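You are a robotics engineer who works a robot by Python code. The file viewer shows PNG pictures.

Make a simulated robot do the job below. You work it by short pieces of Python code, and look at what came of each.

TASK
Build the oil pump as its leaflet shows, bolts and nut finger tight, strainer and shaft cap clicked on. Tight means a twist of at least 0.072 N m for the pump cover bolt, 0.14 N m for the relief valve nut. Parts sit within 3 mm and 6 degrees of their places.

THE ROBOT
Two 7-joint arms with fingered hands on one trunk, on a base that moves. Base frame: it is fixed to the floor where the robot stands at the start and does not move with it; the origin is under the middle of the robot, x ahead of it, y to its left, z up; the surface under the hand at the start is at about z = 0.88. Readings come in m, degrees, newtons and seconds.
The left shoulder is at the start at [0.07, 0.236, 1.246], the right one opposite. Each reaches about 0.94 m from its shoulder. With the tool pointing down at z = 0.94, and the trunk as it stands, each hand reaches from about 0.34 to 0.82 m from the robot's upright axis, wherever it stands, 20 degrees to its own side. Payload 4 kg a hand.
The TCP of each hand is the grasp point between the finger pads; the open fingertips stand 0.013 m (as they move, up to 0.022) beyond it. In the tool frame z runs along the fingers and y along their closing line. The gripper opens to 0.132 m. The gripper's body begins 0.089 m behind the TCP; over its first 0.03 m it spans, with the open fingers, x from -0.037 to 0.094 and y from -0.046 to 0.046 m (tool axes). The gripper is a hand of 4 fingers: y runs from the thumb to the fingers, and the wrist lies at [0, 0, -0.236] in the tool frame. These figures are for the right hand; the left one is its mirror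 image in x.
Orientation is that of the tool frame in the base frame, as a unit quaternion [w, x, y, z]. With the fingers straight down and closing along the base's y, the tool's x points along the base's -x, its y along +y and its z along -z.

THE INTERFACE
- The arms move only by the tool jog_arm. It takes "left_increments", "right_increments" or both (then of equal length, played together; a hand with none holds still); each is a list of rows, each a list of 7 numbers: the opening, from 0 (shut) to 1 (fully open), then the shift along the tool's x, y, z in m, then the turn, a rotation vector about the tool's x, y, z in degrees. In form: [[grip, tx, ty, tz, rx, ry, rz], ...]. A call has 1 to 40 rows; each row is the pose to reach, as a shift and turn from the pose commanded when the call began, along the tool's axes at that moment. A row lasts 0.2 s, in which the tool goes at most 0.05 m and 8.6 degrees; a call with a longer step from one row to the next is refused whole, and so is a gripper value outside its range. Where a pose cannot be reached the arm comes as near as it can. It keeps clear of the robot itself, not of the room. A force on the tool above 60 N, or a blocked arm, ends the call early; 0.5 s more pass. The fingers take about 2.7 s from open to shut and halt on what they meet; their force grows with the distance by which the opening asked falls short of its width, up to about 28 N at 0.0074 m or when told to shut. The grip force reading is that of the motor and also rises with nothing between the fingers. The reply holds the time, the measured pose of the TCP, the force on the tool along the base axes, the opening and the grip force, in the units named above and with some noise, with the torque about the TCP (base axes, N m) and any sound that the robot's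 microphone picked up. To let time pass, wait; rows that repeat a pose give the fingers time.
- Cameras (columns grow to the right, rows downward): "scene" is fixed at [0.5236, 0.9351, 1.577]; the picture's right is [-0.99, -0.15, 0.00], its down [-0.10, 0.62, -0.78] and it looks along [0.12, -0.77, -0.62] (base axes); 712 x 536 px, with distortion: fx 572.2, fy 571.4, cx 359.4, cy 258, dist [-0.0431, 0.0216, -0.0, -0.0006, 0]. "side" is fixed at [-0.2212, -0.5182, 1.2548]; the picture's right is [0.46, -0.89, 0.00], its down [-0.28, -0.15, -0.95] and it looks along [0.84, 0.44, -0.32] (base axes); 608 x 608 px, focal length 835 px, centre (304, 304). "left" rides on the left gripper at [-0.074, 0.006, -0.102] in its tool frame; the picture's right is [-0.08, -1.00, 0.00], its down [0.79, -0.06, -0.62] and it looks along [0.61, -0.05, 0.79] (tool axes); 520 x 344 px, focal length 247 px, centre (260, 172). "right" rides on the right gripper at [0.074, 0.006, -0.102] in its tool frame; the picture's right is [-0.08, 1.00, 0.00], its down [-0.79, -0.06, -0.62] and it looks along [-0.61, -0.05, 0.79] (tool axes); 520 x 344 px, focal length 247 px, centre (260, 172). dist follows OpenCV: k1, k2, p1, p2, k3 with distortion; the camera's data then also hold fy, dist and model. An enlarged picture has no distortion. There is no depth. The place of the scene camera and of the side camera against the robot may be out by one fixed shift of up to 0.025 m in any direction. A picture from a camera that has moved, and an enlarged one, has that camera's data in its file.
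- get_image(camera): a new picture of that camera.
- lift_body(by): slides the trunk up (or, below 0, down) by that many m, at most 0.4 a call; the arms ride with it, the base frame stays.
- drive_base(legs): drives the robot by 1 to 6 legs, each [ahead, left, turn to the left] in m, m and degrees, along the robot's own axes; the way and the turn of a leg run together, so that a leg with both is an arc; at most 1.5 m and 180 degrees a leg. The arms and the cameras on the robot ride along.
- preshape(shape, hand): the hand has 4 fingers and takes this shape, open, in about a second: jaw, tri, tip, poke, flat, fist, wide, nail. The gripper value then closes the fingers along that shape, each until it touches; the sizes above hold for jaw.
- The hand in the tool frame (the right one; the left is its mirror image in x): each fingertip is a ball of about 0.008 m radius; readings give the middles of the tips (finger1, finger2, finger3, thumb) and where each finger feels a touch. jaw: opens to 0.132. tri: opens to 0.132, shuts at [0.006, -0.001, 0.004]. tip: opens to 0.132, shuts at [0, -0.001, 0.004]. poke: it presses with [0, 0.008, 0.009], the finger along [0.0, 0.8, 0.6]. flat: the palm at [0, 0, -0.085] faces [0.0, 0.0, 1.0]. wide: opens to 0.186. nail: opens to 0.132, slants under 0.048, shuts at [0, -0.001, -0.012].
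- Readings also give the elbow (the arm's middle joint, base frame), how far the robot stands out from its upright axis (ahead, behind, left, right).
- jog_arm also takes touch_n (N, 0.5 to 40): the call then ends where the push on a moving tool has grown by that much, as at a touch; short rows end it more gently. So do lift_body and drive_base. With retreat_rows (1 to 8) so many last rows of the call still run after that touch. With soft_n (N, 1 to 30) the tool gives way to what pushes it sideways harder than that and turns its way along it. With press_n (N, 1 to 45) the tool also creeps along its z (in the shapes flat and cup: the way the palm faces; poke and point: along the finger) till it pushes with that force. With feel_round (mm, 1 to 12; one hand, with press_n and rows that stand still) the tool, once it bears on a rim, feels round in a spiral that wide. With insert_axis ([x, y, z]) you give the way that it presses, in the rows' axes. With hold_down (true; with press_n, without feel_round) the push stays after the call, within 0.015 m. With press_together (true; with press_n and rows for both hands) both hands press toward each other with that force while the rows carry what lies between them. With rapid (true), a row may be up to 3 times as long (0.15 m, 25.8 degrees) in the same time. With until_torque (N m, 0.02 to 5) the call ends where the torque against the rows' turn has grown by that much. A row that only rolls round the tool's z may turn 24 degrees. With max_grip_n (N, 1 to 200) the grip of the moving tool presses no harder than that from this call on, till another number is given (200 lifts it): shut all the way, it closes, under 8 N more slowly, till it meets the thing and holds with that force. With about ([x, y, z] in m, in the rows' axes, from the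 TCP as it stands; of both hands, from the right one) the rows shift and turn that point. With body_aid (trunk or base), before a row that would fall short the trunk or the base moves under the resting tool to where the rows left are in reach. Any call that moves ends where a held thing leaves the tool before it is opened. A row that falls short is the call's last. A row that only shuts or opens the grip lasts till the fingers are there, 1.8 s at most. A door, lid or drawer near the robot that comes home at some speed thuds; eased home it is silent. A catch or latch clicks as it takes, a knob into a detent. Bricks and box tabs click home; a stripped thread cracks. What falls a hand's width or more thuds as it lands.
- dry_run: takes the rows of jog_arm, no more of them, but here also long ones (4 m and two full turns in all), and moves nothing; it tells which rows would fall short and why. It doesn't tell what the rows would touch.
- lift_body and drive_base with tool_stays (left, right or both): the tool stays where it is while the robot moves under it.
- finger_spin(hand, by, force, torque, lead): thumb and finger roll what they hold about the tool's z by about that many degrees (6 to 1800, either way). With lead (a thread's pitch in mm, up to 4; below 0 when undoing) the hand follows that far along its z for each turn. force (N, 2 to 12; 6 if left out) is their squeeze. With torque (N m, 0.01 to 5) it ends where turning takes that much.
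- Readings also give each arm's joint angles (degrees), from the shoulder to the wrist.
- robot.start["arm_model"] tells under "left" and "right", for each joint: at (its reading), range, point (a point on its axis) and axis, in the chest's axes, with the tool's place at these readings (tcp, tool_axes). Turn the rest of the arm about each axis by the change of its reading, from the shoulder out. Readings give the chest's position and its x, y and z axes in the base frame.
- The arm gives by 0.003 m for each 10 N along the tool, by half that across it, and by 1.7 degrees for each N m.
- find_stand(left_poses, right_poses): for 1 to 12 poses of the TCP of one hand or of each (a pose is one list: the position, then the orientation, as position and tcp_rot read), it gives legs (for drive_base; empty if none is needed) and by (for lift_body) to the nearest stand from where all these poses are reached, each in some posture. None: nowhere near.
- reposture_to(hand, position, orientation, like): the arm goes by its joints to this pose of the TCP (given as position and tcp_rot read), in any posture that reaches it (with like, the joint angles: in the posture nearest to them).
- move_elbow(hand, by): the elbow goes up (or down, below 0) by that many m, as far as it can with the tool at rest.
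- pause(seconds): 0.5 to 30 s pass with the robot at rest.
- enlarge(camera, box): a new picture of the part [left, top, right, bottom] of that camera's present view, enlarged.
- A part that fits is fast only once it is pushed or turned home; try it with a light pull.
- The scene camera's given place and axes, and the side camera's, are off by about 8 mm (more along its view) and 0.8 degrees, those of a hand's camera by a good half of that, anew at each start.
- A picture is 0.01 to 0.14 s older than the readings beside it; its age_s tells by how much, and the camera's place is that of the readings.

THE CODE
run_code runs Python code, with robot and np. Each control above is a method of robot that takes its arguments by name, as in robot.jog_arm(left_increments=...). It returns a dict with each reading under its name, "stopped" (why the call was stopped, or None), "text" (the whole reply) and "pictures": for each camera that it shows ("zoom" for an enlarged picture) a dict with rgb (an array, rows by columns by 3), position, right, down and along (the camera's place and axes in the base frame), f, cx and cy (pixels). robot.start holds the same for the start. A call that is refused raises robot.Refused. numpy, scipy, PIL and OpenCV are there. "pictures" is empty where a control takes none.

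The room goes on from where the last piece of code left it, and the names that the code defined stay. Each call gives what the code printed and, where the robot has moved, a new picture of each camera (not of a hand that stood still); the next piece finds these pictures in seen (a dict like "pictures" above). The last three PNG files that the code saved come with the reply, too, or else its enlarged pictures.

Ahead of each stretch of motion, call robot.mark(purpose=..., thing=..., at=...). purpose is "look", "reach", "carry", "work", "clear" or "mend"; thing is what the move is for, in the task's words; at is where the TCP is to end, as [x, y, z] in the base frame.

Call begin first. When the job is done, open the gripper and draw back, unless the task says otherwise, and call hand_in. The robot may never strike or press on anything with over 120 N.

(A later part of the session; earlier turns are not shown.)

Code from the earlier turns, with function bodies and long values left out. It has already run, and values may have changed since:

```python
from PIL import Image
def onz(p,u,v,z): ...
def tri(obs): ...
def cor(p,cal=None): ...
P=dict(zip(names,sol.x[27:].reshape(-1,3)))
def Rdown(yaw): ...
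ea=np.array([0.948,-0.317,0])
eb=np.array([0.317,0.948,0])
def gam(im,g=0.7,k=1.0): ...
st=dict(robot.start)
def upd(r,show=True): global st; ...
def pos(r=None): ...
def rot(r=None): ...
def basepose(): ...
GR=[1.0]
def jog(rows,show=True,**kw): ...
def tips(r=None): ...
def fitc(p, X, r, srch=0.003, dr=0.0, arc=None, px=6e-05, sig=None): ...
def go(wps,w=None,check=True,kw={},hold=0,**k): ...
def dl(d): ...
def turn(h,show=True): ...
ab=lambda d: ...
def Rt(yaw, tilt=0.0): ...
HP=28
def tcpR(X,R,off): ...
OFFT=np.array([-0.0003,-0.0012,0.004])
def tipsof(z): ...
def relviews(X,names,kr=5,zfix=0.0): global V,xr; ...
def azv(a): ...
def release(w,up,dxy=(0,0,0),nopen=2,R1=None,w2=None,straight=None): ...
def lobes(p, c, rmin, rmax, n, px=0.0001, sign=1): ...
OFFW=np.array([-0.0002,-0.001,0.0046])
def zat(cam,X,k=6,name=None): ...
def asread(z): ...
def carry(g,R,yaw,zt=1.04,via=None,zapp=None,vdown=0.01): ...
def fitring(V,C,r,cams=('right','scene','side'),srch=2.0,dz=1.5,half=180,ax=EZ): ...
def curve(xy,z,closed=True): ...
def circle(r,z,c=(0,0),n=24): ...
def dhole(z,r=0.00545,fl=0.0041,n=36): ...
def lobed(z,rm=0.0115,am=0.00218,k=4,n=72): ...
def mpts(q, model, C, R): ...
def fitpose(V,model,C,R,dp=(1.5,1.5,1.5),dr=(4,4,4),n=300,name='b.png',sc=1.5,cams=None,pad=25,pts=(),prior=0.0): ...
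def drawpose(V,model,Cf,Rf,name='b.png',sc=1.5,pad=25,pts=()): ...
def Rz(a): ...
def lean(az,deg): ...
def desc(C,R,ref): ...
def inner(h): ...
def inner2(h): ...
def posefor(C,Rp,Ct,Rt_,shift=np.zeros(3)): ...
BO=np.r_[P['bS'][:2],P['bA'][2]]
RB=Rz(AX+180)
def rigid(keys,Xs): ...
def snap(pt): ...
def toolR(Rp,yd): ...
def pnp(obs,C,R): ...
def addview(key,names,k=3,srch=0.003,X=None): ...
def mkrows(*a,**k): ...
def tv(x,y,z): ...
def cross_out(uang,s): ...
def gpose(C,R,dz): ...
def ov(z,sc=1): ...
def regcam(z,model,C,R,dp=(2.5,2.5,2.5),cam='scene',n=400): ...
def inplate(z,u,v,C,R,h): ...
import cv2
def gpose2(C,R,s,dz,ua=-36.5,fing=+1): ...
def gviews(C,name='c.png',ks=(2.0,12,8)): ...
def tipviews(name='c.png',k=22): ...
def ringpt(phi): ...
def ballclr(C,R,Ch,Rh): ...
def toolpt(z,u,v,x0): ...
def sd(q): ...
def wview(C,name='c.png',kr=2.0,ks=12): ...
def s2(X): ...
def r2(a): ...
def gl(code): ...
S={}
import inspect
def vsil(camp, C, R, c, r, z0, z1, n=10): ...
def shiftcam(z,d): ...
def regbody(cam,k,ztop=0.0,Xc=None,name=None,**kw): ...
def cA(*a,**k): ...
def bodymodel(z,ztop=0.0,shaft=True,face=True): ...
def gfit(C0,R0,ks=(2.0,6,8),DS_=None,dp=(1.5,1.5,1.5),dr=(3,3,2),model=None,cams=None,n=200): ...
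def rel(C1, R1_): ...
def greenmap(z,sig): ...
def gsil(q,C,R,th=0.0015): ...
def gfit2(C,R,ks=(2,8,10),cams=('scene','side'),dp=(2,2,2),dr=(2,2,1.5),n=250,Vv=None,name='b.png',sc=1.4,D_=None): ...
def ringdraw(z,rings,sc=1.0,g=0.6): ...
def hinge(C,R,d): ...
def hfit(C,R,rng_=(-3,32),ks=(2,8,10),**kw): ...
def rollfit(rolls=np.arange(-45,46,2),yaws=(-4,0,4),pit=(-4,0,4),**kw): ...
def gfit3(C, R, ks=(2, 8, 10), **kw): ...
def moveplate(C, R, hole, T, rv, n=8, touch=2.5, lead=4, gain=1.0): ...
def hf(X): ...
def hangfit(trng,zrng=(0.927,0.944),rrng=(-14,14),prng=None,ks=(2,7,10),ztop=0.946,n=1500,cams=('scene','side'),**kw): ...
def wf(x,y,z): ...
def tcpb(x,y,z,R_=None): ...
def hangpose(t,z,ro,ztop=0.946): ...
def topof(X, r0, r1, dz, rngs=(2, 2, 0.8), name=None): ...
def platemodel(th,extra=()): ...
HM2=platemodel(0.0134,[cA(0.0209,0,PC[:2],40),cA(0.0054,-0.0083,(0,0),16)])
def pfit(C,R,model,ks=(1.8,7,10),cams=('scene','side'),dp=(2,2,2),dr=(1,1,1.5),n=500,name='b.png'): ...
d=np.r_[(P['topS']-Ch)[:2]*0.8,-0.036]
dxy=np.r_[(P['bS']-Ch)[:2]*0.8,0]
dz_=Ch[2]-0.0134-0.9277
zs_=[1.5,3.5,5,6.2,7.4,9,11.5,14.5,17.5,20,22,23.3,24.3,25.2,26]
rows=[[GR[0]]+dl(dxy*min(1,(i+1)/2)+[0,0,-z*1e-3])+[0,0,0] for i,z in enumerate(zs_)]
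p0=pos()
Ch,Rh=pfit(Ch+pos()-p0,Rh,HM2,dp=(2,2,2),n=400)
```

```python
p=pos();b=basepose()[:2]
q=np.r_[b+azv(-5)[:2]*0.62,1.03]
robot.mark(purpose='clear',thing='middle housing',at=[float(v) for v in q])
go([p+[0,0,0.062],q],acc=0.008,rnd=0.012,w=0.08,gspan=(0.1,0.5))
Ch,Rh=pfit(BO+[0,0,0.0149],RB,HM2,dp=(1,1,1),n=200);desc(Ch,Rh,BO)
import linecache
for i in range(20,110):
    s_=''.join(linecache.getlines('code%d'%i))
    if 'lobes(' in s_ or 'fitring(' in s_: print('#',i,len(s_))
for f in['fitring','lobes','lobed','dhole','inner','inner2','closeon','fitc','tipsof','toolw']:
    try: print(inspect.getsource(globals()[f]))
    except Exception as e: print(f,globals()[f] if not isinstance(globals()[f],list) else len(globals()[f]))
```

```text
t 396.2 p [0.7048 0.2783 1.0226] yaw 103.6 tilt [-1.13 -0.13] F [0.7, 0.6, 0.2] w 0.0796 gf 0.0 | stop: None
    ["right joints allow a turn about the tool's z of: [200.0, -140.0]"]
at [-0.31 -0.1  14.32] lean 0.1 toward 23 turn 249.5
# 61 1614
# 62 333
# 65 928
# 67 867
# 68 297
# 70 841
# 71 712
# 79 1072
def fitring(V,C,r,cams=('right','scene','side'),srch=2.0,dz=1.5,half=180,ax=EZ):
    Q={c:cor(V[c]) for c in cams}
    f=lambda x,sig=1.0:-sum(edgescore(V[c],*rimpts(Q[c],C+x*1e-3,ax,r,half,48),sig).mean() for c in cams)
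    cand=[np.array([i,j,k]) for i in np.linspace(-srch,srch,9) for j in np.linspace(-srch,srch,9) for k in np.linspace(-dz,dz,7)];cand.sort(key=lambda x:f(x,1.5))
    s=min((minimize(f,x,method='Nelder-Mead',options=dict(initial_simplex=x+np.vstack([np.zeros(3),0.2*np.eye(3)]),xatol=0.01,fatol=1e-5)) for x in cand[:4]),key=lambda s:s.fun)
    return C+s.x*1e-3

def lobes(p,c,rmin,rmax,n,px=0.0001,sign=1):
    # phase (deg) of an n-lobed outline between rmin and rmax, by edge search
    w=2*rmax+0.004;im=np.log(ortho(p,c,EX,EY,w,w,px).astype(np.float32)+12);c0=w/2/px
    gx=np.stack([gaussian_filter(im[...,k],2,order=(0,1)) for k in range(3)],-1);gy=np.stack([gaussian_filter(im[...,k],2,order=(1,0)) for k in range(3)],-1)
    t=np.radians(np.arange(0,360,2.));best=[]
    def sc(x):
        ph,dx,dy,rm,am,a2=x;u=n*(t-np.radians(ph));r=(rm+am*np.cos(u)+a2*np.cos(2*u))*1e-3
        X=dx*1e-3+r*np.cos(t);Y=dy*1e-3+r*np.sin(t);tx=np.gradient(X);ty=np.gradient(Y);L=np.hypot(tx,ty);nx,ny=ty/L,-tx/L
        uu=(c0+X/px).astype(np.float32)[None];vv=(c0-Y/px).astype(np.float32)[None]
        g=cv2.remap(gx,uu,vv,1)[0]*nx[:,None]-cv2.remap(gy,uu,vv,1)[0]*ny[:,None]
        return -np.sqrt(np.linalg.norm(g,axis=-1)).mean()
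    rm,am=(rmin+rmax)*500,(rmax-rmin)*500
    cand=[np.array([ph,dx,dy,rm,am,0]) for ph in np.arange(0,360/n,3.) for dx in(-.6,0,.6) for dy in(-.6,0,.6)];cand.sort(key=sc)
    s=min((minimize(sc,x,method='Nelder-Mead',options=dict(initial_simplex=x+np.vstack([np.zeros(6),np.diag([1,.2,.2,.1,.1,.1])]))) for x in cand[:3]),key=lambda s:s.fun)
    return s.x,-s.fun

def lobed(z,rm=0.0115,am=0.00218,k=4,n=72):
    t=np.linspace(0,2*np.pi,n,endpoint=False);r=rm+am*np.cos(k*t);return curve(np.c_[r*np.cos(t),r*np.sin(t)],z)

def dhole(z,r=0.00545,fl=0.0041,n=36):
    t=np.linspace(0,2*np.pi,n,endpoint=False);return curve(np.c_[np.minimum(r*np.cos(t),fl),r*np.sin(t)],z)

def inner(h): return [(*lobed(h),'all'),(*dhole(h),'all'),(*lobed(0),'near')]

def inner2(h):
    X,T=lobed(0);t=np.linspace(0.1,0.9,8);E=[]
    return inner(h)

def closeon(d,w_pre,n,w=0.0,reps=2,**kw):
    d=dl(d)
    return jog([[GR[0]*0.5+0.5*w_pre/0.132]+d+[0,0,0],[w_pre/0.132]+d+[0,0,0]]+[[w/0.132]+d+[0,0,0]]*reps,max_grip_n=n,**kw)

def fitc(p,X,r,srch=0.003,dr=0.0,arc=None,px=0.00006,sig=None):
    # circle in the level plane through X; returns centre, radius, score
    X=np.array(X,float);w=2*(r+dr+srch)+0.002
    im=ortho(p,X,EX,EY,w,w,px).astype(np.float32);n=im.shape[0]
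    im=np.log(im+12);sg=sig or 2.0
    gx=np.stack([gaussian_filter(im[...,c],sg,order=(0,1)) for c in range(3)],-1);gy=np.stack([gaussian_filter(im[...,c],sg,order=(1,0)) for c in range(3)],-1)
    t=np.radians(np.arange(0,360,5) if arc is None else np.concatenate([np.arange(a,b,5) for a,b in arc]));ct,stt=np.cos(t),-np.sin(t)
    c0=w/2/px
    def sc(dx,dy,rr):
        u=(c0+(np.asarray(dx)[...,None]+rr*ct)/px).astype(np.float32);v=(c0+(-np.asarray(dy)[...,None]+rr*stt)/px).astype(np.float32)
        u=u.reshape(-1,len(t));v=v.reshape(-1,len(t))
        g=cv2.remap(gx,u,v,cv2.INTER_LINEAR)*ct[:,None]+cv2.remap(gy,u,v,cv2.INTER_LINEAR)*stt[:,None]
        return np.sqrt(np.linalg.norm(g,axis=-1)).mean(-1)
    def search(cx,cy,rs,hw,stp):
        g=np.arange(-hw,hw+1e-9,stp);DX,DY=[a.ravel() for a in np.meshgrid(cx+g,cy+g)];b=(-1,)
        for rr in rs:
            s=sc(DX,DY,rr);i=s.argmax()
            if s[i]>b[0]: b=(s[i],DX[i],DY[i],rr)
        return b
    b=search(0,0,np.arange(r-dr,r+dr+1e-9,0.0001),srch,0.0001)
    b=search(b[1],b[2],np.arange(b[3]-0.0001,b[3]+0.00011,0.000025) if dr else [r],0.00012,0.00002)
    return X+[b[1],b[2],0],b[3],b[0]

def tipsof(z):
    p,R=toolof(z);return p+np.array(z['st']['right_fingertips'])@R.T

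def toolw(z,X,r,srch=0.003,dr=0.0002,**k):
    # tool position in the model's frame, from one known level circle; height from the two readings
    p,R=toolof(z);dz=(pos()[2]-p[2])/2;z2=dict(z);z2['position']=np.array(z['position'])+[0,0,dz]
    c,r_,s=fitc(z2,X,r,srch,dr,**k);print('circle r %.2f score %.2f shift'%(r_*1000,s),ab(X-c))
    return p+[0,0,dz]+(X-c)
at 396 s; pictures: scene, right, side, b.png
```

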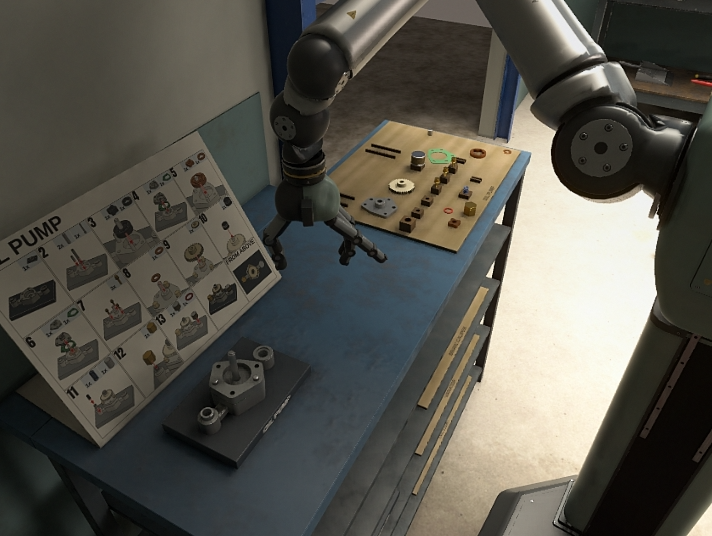

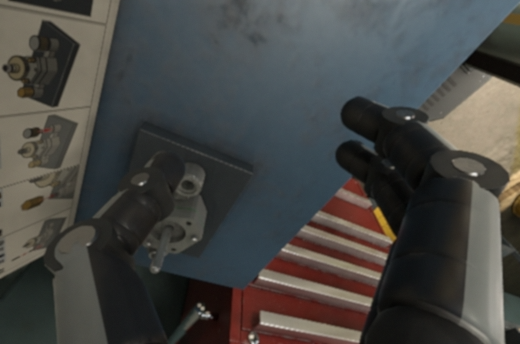

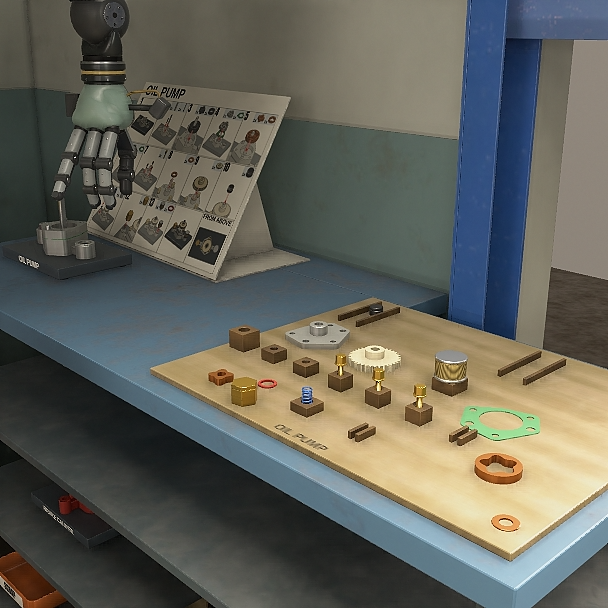

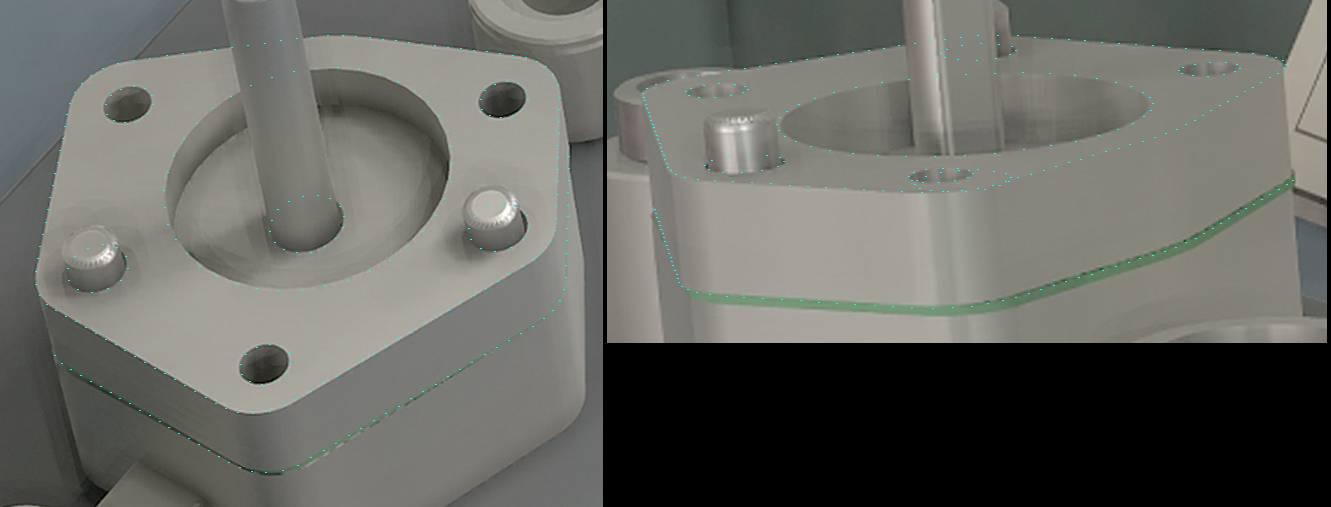

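```python
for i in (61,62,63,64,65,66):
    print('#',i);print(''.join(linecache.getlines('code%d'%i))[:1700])
print(OFFT,OFFW)
X0=np.array([0.427,-0.363,0.8962])
Vo={'side':zat('side',X0,8),'scene':zat('scene',X0,16)}
OM=[cA(0.0202,0,(0,0),48),circle(0.0202,-0.008,(0,0),48)+('near',),lobed(0,0.0142,0.0022,5,80)+('all',)]
best=None
c_=fitc(Vo['side'],X0,0.0202,0.005)[0];lo=lobes(Vo['side'],c_,0.012,0.0164,5);print(c_,lo)
Co,Ro=fitpose(Vo,OM,c_,Rz(lo[0][0]),dp=(1.5,1.5,0.6),dr=(0.1,0.1,5),n=400);desc(Co,Ro,X0);print(Co)
```

```text
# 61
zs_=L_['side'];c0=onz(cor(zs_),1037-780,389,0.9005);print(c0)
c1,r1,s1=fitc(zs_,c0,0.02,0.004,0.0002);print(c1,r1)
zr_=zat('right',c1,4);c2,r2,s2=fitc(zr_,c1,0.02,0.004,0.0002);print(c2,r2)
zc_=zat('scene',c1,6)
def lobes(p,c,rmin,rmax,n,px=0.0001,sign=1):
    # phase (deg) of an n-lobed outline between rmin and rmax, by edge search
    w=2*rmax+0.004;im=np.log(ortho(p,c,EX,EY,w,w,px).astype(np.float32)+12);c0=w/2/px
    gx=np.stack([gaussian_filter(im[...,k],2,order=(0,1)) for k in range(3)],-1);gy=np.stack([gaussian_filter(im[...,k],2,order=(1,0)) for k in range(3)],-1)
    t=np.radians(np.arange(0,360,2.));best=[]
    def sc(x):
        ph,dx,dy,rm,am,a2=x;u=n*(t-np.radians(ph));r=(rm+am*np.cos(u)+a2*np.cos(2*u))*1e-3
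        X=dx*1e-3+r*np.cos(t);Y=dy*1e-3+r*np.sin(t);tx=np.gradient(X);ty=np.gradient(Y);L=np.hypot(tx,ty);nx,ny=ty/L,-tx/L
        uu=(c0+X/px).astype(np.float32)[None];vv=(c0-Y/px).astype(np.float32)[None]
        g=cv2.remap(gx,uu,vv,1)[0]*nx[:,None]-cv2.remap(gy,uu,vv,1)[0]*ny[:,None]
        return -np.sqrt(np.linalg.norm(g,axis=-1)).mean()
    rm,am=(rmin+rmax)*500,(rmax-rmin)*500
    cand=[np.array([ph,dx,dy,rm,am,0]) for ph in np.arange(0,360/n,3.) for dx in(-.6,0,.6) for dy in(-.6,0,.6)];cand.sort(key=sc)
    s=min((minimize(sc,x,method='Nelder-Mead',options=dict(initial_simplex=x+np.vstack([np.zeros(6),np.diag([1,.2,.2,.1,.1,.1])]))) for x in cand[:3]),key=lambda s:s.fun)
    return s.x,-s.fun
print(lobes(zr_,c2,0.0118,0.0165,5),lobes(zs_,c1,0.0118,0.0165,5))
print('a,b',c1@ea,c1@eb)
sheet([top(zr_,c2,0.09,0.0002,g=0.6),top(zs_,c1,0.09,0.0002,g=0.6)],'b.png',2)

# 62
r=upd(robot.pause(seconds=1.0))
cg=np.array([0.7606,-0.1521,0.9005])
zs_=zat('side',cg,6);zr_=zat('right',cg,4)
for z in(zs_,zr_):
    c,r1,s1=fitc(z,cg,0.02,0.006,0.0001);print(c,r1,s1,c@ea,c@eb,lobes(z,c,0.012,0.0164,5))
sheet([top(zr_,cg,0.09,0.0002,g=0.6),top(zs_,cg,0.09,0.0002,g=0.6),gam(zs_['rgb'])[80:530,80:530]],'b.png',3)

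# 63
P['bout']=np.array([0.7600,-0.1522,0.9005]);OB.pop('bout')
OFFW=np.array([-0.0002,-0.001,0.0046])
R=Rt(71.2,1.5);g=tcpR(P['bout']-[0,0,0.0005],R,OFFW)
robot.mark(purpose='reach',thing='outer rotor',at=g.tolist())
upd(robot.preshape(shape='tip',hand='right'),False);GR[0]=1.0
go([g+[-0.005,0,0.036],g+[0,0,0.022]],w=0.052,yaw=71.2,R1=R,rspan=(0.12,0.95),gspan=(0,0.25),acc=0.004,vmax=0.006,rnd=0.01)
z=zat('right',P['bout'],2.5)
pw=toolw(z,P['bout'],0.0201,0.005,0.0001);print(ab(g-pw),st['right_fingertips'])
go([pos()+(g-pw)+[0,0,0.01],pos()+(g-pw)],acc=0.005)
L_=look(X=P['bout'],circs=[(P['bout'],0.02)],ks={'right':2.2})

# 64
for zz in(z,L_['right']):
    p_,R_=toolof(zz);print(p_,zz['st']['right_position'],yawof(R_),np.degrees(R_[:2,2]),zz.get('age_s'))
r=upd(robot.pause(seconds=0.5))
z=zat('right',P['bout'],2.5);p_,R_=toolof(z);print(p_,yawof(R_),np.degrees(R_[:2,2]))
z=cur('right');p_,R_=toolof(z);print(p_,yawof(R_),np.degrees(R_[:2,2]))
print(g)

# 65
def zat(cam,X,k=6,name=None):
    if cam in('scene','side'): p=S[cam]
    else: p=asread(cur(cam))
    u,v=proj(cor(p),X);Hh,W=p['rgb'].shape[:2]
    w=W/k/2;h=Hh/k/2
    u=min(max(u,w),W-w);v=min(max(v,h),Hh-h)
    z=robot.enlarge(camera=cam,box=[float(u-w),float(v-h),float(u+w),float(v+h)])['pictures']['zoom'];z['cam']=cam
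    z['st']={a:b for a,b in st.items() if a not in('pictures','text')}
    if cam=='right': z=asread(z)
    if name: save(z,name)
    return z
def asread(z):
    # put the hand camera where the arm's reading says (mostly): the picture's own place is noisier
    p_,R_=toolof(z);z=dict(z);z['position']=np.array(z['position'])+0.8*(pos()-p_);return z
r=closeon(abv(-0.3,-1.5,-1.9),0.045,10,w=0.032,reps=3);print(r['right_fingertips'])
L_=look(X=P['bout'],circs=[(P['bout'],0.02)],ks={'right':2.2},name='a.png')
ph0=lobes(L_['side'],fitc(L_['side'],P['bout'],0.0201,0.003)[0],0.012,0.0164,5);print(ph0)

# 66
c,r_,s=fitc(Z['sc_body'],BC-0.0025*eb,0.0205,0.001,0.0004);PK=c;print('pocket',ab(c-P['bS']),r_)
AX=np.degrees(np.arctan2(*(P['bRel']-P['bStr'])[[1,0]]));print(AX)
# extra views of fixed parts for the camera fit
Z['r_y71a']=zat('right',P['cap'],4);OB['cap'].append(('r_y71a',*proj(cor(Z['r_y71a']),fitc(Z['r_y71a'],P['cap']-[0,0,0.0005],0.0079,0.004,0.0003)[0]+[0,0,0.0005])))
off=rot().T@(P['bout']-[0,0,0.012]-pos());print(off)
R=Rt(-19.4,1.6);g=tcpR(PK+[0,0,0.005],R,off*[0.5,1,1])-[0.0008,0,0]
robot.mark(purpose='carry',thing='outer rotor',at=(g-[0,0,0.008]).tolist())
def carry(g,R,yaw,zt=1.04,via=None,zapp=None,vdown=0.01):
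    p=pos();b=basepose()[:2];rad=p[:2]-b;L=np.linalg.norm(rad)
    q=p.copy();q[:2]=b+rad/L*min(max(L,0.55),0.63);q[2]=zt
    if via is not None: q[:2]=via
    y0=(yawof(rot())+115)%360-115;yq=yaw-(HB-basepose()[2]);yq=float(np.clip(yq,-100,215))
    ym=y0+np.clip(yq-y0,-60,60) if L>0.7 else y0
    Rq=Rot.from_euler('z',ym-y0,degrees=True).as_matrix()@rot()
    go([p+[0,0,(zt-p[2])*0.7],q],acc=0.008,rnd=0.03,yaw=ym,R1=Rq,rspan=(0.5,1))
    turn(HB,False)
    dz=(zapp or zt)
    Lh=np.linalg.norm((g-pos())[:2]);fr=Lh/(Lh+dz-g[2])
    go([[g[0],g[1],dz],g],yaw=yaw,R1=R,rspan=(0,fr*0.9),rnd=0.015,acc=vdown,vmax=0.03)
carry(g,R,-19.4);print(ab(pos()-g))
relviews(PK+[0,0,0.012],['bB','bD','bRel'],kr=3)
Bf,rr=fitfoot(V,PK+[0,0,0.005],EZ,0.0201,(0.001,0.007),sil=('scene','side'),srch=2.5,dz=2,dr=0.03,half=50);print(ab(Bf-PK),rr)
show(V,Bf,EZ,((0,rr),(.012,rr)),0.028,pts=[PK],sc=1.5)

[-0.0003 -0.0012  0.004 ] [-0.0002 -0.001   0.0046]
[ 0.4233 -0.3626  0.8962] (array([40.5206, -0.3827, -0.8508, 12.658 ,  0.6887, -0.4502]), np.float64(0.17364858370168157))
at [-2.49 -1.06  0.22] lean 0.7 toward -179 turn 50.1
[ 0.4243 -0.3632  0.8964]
at 396 s; pictures: b.png
```

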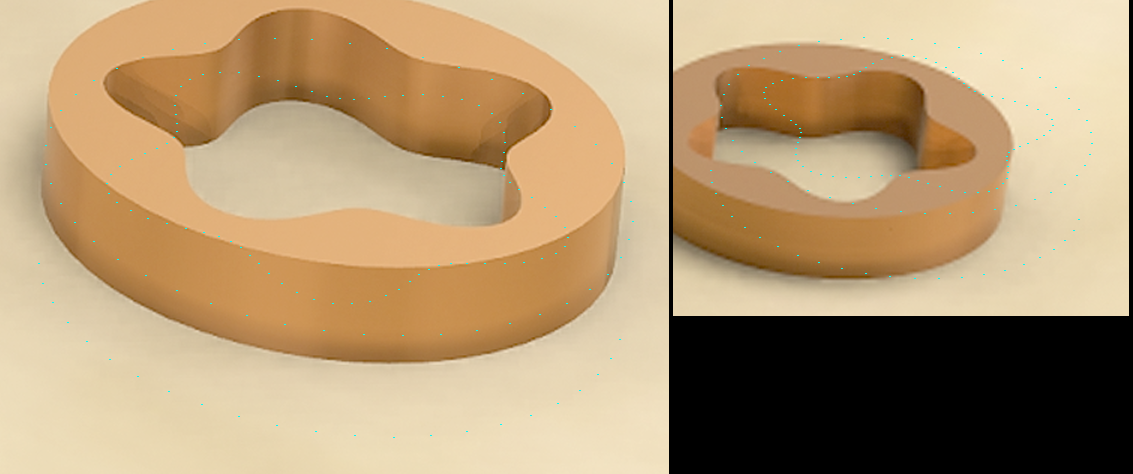

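```python
def blob(z,test,near=None):
    a=np.asarray(z['rgb']).astype(float);m=test(a[...,0],a[...,1],a[...,2]).astype(np.uint8)
    n_,lab,stt,cen=cv2.connectedComponentsWithStats(cv2.morphologyEx(m,cv2.MORPH_CLOSE,np.ones((5,5),np.uint8)))
    i=1+np.argmax(stt[1:,4]);x,y,w_,h_,_=stt[i];return x+w_/2,y+h_/2
org=lambda r_,g_,b_:(r_>1.45*g_)&(r_>2*b_)&(r_>40)
X0=np.array([0.434,-0.359,0.8962])
Vo={'side':zat('side',X0,7),'scene':zat('scene',X0,14)}
X1,e_=tri([(cor(Vo[c]),*blob(Vo[c],org)) for c in Vo]);print(X1,e_)
X1[2]=0.8962
c_=fitc(Vo['side'],X1,0.0202,0.003)[0];lo=lobes(Vo['side'],c_,0.012,0.0164,5);print(c_,lo)
Co,Ro=fitpose(Vo,OM,c_,Rz(lo[0][0]),dp=(1.5,1.5,0.6),dr=(0.1,0.1,3),n=400,sc=1.2);desc(Co,Ro,X0);print(Co)
```

```text
[ 0.4327 -0.361   0.8923] [np.float64(2.4077313714953887e-06), np.float64(2.407731371713845e-06)]
[ 0.4332 -0.3607  0.8962] (array([23.3115, -0.0169,  0.0028, 14.2573,  2.1968, -0.0216]), np.float64(0.44747595858428024))
at [-0.57 -2.09  0.2 ] lean 0.1 toward -30 turn 23.4
[ 0.4328 -0.3608  0.8964]
at 396 s; pictures: b.png
```

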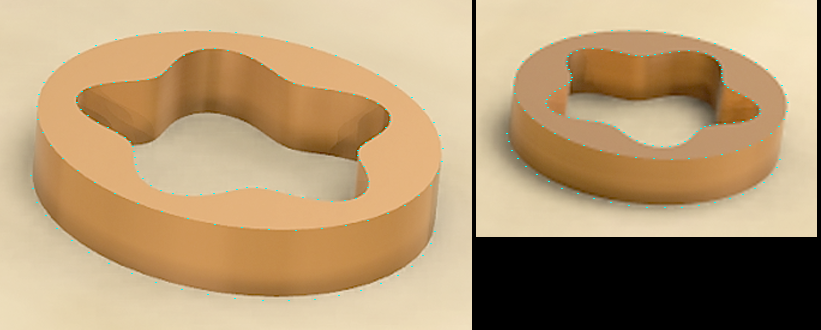

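```python
q=cor(S['side']);zq=zat('side',np.array([0.36,-0.41,0.888]),4)
Image.fromarray(gam(zq['rgb'],0.7)).save('c.png')
for uv in((513,555),(151,370),(375,297),(608,492)):
    X=onz(q,*uv,0.888);print(uv,X.round(4),(X@ea).round(4),(X@eb).round(4))
print(Co@ea,Co@eb)
for yw_ in(42,60,75,120,150,165,192):
    R_=Rdown(yw_);print(yw_,[(round(float((Co+R_@[x,0.1,0])@ea),3),round(float((Co+R_@[x,0.1,0])@eb),3)) for x in(0.023,-0.023)])
```

```text
(513, 555) [ 0.323  -0.4014  0.888 ] 0.4334 -0.2782
(151, 370) [0.4736 0.0393 0.888 ] 0.4365 0.1874
(375, 297) [ 0.8296 -0.0792  0.888 ] 0.8116 0.1879
(608, 492) [ 0.4451 -0.4493  0.888 ] 0.5644 -0.2849
0.5246686365347829 -0.20484612645078715
42 [(0.426, -0.176), (0.449, -0.136)]
60 [(0.422, -0.207), (0.431, -0.162)]
75 [(0.426, -0.234), (0.423, -0.188)]
120 [(0.476, -0.295), (0.441, -0.264)]
150 [(0.527, -0.307), (0.482, -0.298)]
165 [(0.554, -0.303), (0.508, -0.306)]
192 [(0.595, -0.279), (0.556, -0.303)]
at 396 s; pictures: c.png
```

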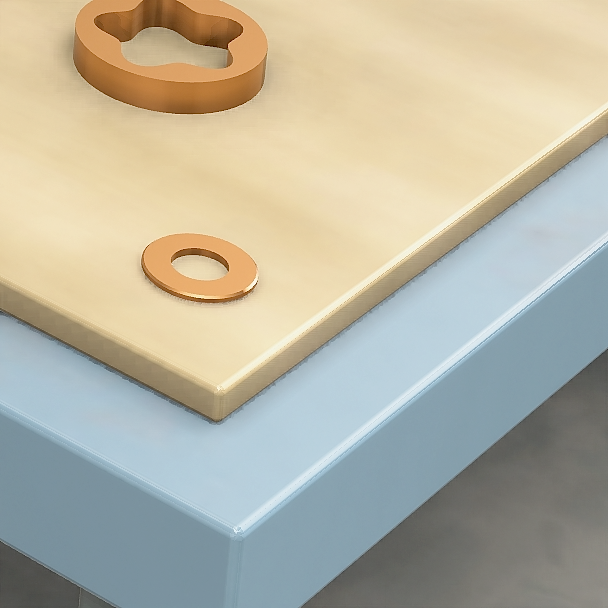

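```python
OFFN=np.array([0.0,-0.0013,-0.0033])      # middle between the nails' tips (their lower edge), in the tool
yO=152.0;RO=Rt(yO,0)
gO=tcpR(np.r_[Co[:2],0.8925],RO,OFFN)
robot.mark(purpose='reach',thing='outer rotor',at=[float(v) for v in gO])
turn(HP)
upd(robot.preshape(shape='nail',hand='right'),False);GR[0]=min(1,st['right_grip_width']/0.132)
go([np.r_[gO[:2]+(pos()-gO)[:2]*0.12,0.975],gO+[0,0,0.03],gO+[0,0,0.012]],w=0.040,yaw=yO,R1=RO,acc=0.008,vmax=0.035,rnd=0.025,rspan=(0,0.7),gspan=(0,0.6),hold=2)
print((tips()-pos())@rot()*1e3)
V=gviews(Co+[0,0,0.005],ks=(2.2,12,6))
```

```text
t 398.5 p [ 0.5404 -0.0882  1.024 ] yaw 66.0 tilt [-1.04  0.55] F [0.2, -0.2, 0.0] w 0.0796 gf 0.0 | stop: None
t 403.7 p [ 0.4325 -0.3617  0.9016] yaw 151.9 tilt [-0.03 -0.11] F [-0.5, 0.1, -0.2] w 0.04 gf 0.1 | stop: None
    ['left_mean force: [0.29, -0.24, 0.46]', 'right_mean force: [-0.25, -0.03, -0.01]', "right joints allow a turn about the tool's z of: [350.0, -70.0]"]
[[ 23.2 101.8 -11.1]
 [ -0.1  28.4 -10.8]
 [-23.1 101.9 -12.2]
 [ -0.  -29.9 -13.2]]
at 404 s; pictures: scene, right, left, side, c.png
```

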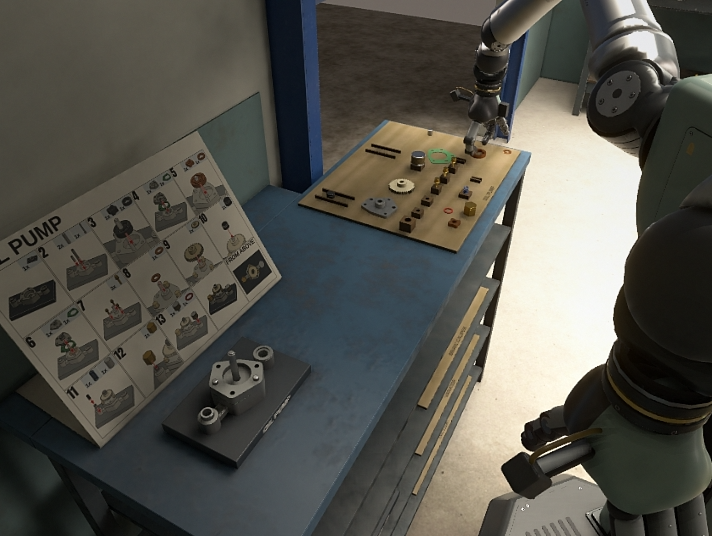

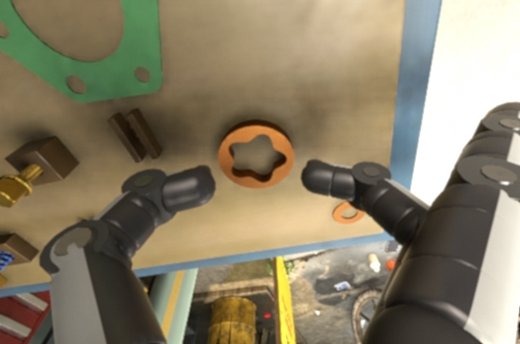

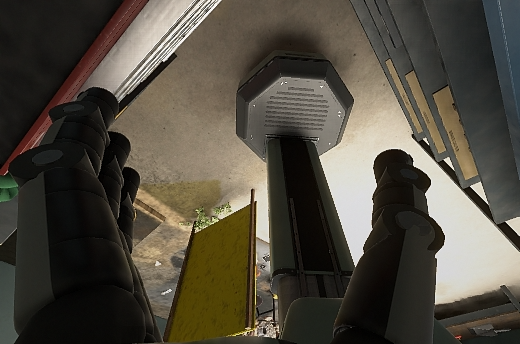

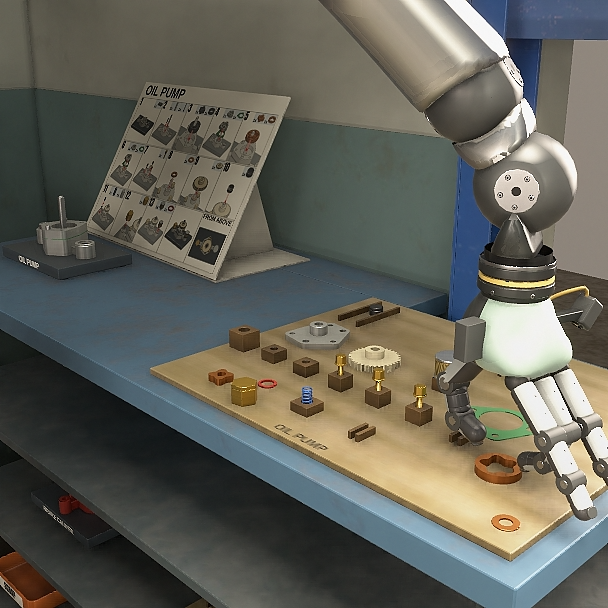

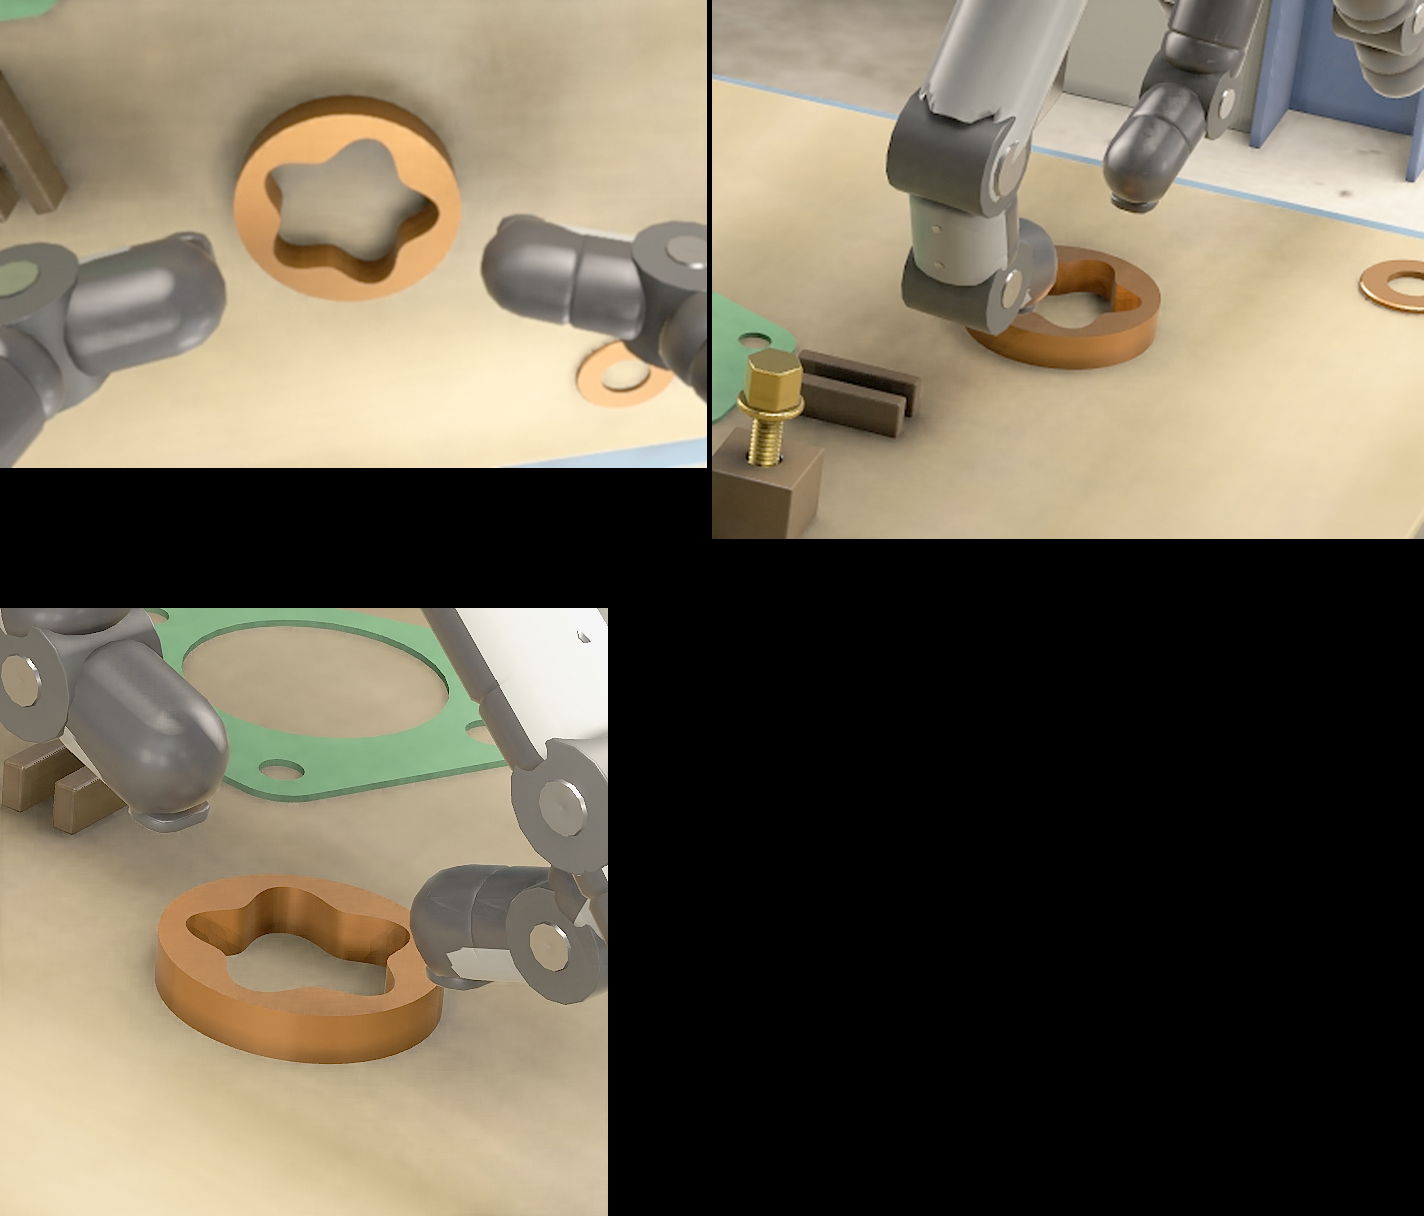

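```python
def intool(C,R,model,k=3,dp=(3,3,3),dr=(0.05,0.05,2),n=500,name='b.png'):
    C1,R1_=fitpose({'right':zat('right',C,k)},model,C,R,dp=dp,dr=dr,n=n,name=name)
    t=rot().T@(C1-pos());print('in tool',(t*1e3).round(2),'vs given',ab(C1-C),end=' ');desc(C1,R1_,C1);return t,C1,R1_
OM=[cA(0.0202,0,(0,0),48),circle(0.0202,-0.008,(0,0),48)+('near',),lobed(0,0.01426,0.0022,5,80)+('all',)]
t,C1,R1_=intool(Co,Ro,OM)
d=t-np.array([0,-0.0013,-0.0068]);print(d*1e3)
rows=[[GR[0]]+[float(v) for v in np.r_[d[:2]*min(1,f*2.5),d[2]*f]]+[0,0,0] for f in(0.2,0.5,0.78,0.94,1)]
r=jog(rows,touch_n=2)
t,C1,R1_=intool(Co,Ro,OM,name=None)
V=gviews(Co,ks=(2.5,12,7))
```

```text
in tool [-0.36 -2.08  5.72] vs given [-0.01  1.16 -0.52] at [0. 0. 0.] lean 0.6 toward -18 turn 23.3
[-0.363  -0.78   12.5169]
t 405.0 p [ 0.4307 -0.3601  0.8884] yaw 151.9 tilt [-0.03 -0.11] F [0.7, 0.3, 0.2] w 0.04 gf 0.1 | stop: None
    ["right joints allow a turn about the tool's z of: [350.0, -70.0]"]
in tool [ 0.92 -1.19 -7.26] vs given [-1.11  1.03 -0.74] at [0. 0. 0.] lean 0.5 toward -37 turn 23.3
at 405 s; pictures: scene, right, side, b.png, c.png
```

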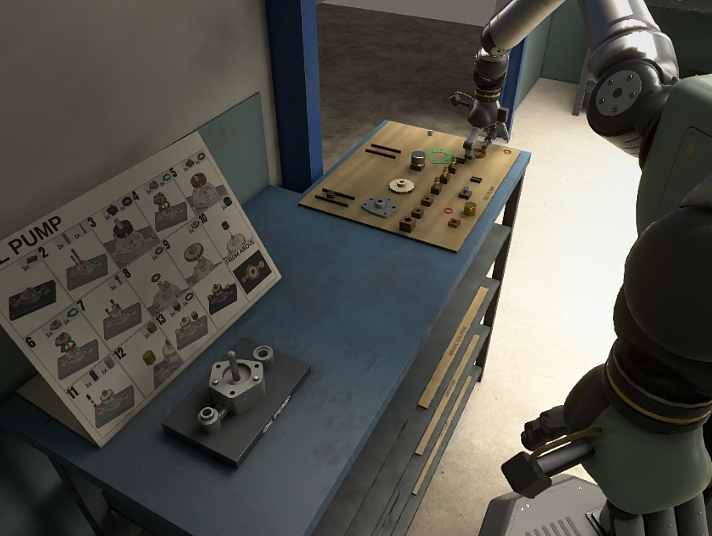

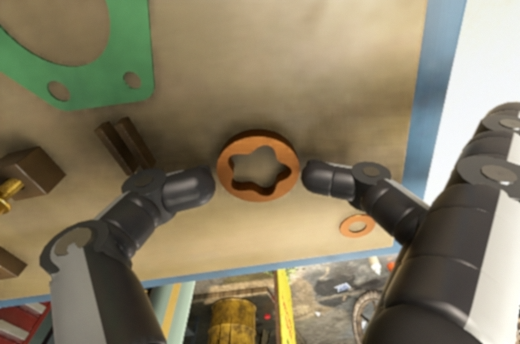

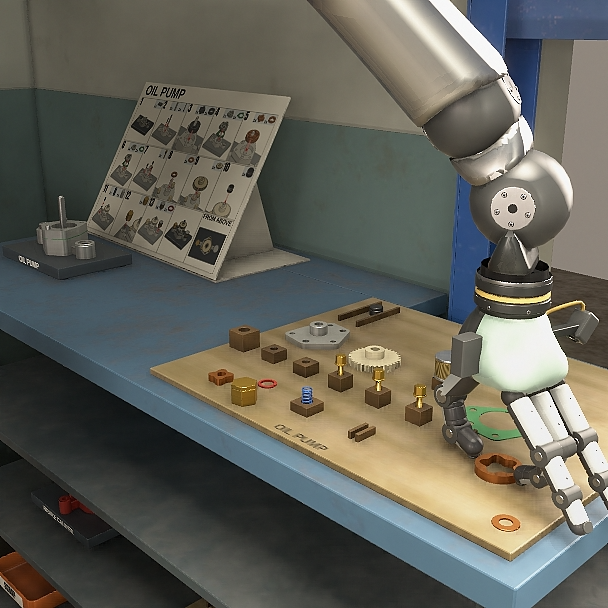

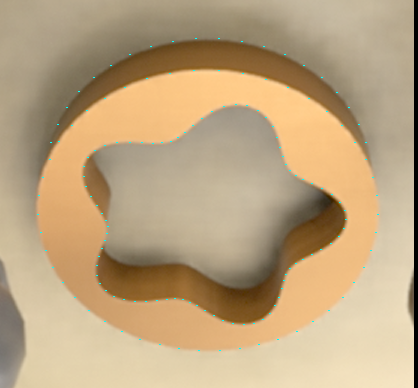

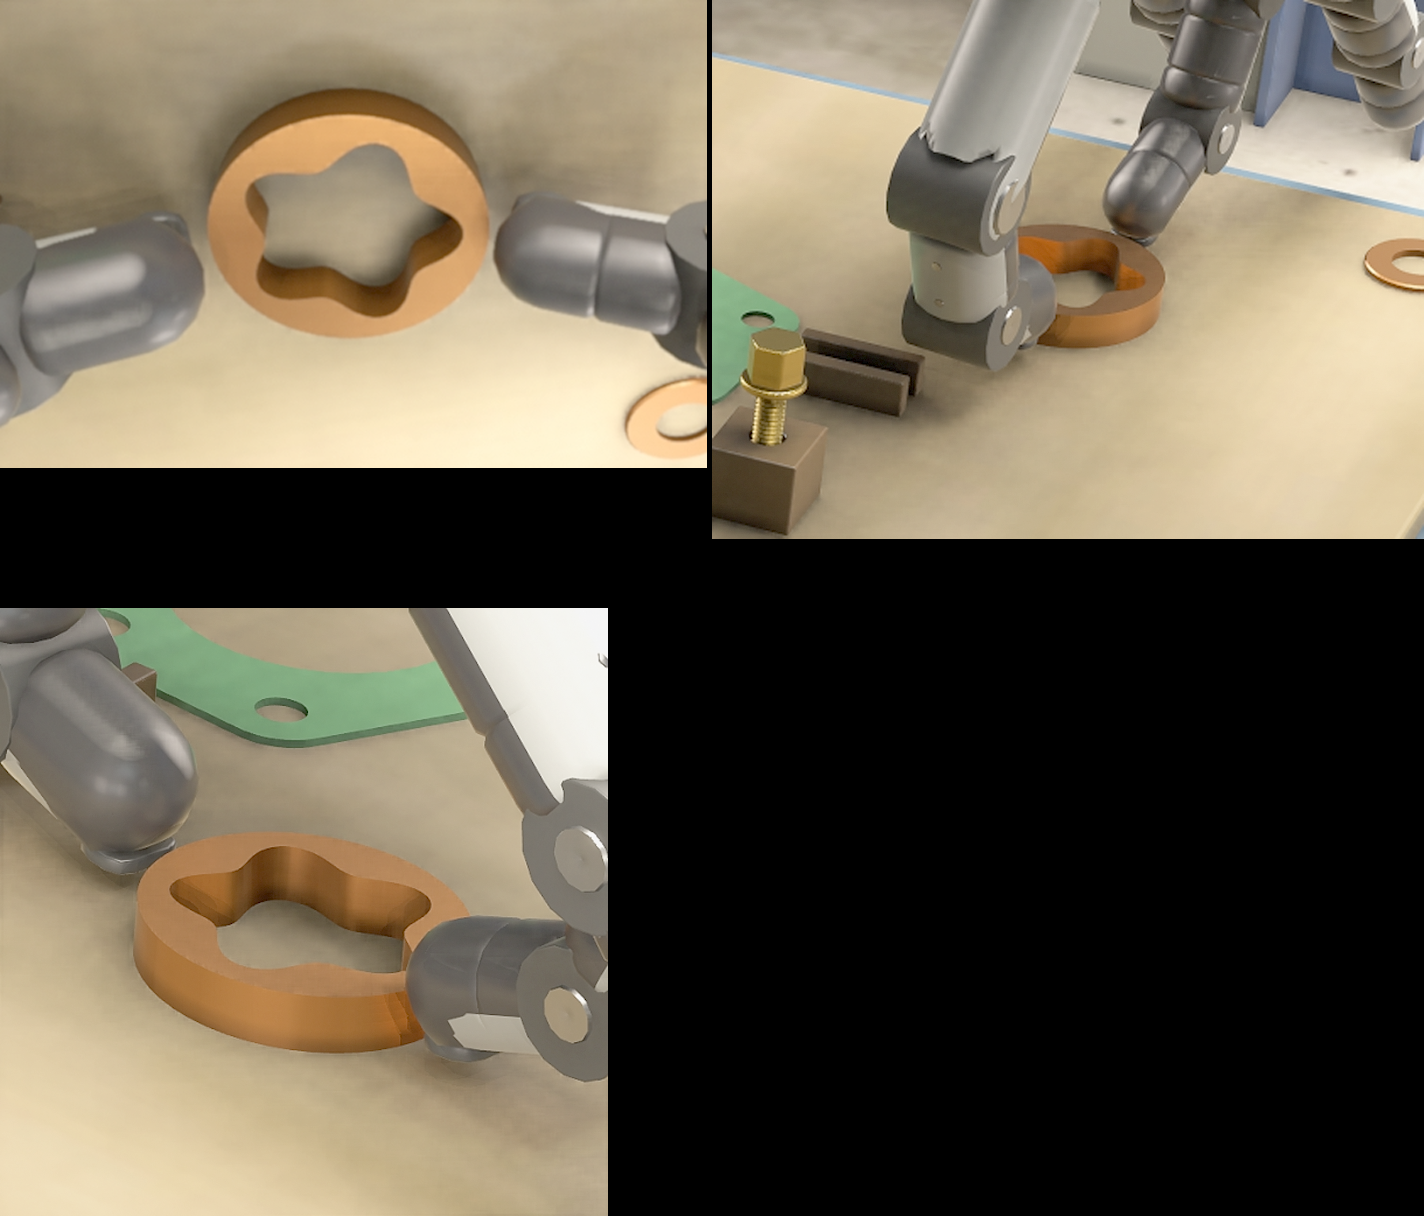

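```python
d=[0.0006,0,-0.0014]
r=jog([[GR[0]]+d+[0,0,0],[0.036/0.132]+d+[0,0,0]]+[[0.026/0.132]+d+[0,0,0]]*2,max_grip_n=5)
print(st.get('right_touch'),(tips()-pos())@rot()*1e3)
t,C1,R1_=intool(Co,Ro,OM,name=None,dr=(2,2,2))
V=gviews(Co,ks=(2.5,12,7))
```

```text
t 406.6 p [ 0.4317 -0.3599  0.8898] yaw 151.9 tilt [-0.06 -0.22] F [-0.5, 0.9, 0.9] w 0.0327 gf 5.2 | stop: None
    ['left_mean force: [-0.07, 0.01, 0.0]', 'right_mean force: [0.05, -0.25, 1.24]', 'right_touch: [-, [0.0012, 0.0192, -0.0053], -, [-0.0011, -0.0204, -0.004]]', "right joints allow a turn about the tool's z of: [350.0, -70.0]"]
[None, [0.0012, 0.0192, -0.0053], None, [-0.0011, -0.0204, -0.004]] [[ 22.5  87.9  -0.3]
 [ -0.2  23.7 -11.1]
 [-23.   90.8  -3. ]
 [ -0.  -26.2 -12.2]]
in tool [ 0.73 -1.43 -5.93] vs given [-0.37  1.83 -0.68] at [0. 0. 0.] lean 0.4 toward -26 turn 23.4
at 407 s; pictures: scene, right, side, c.png
```

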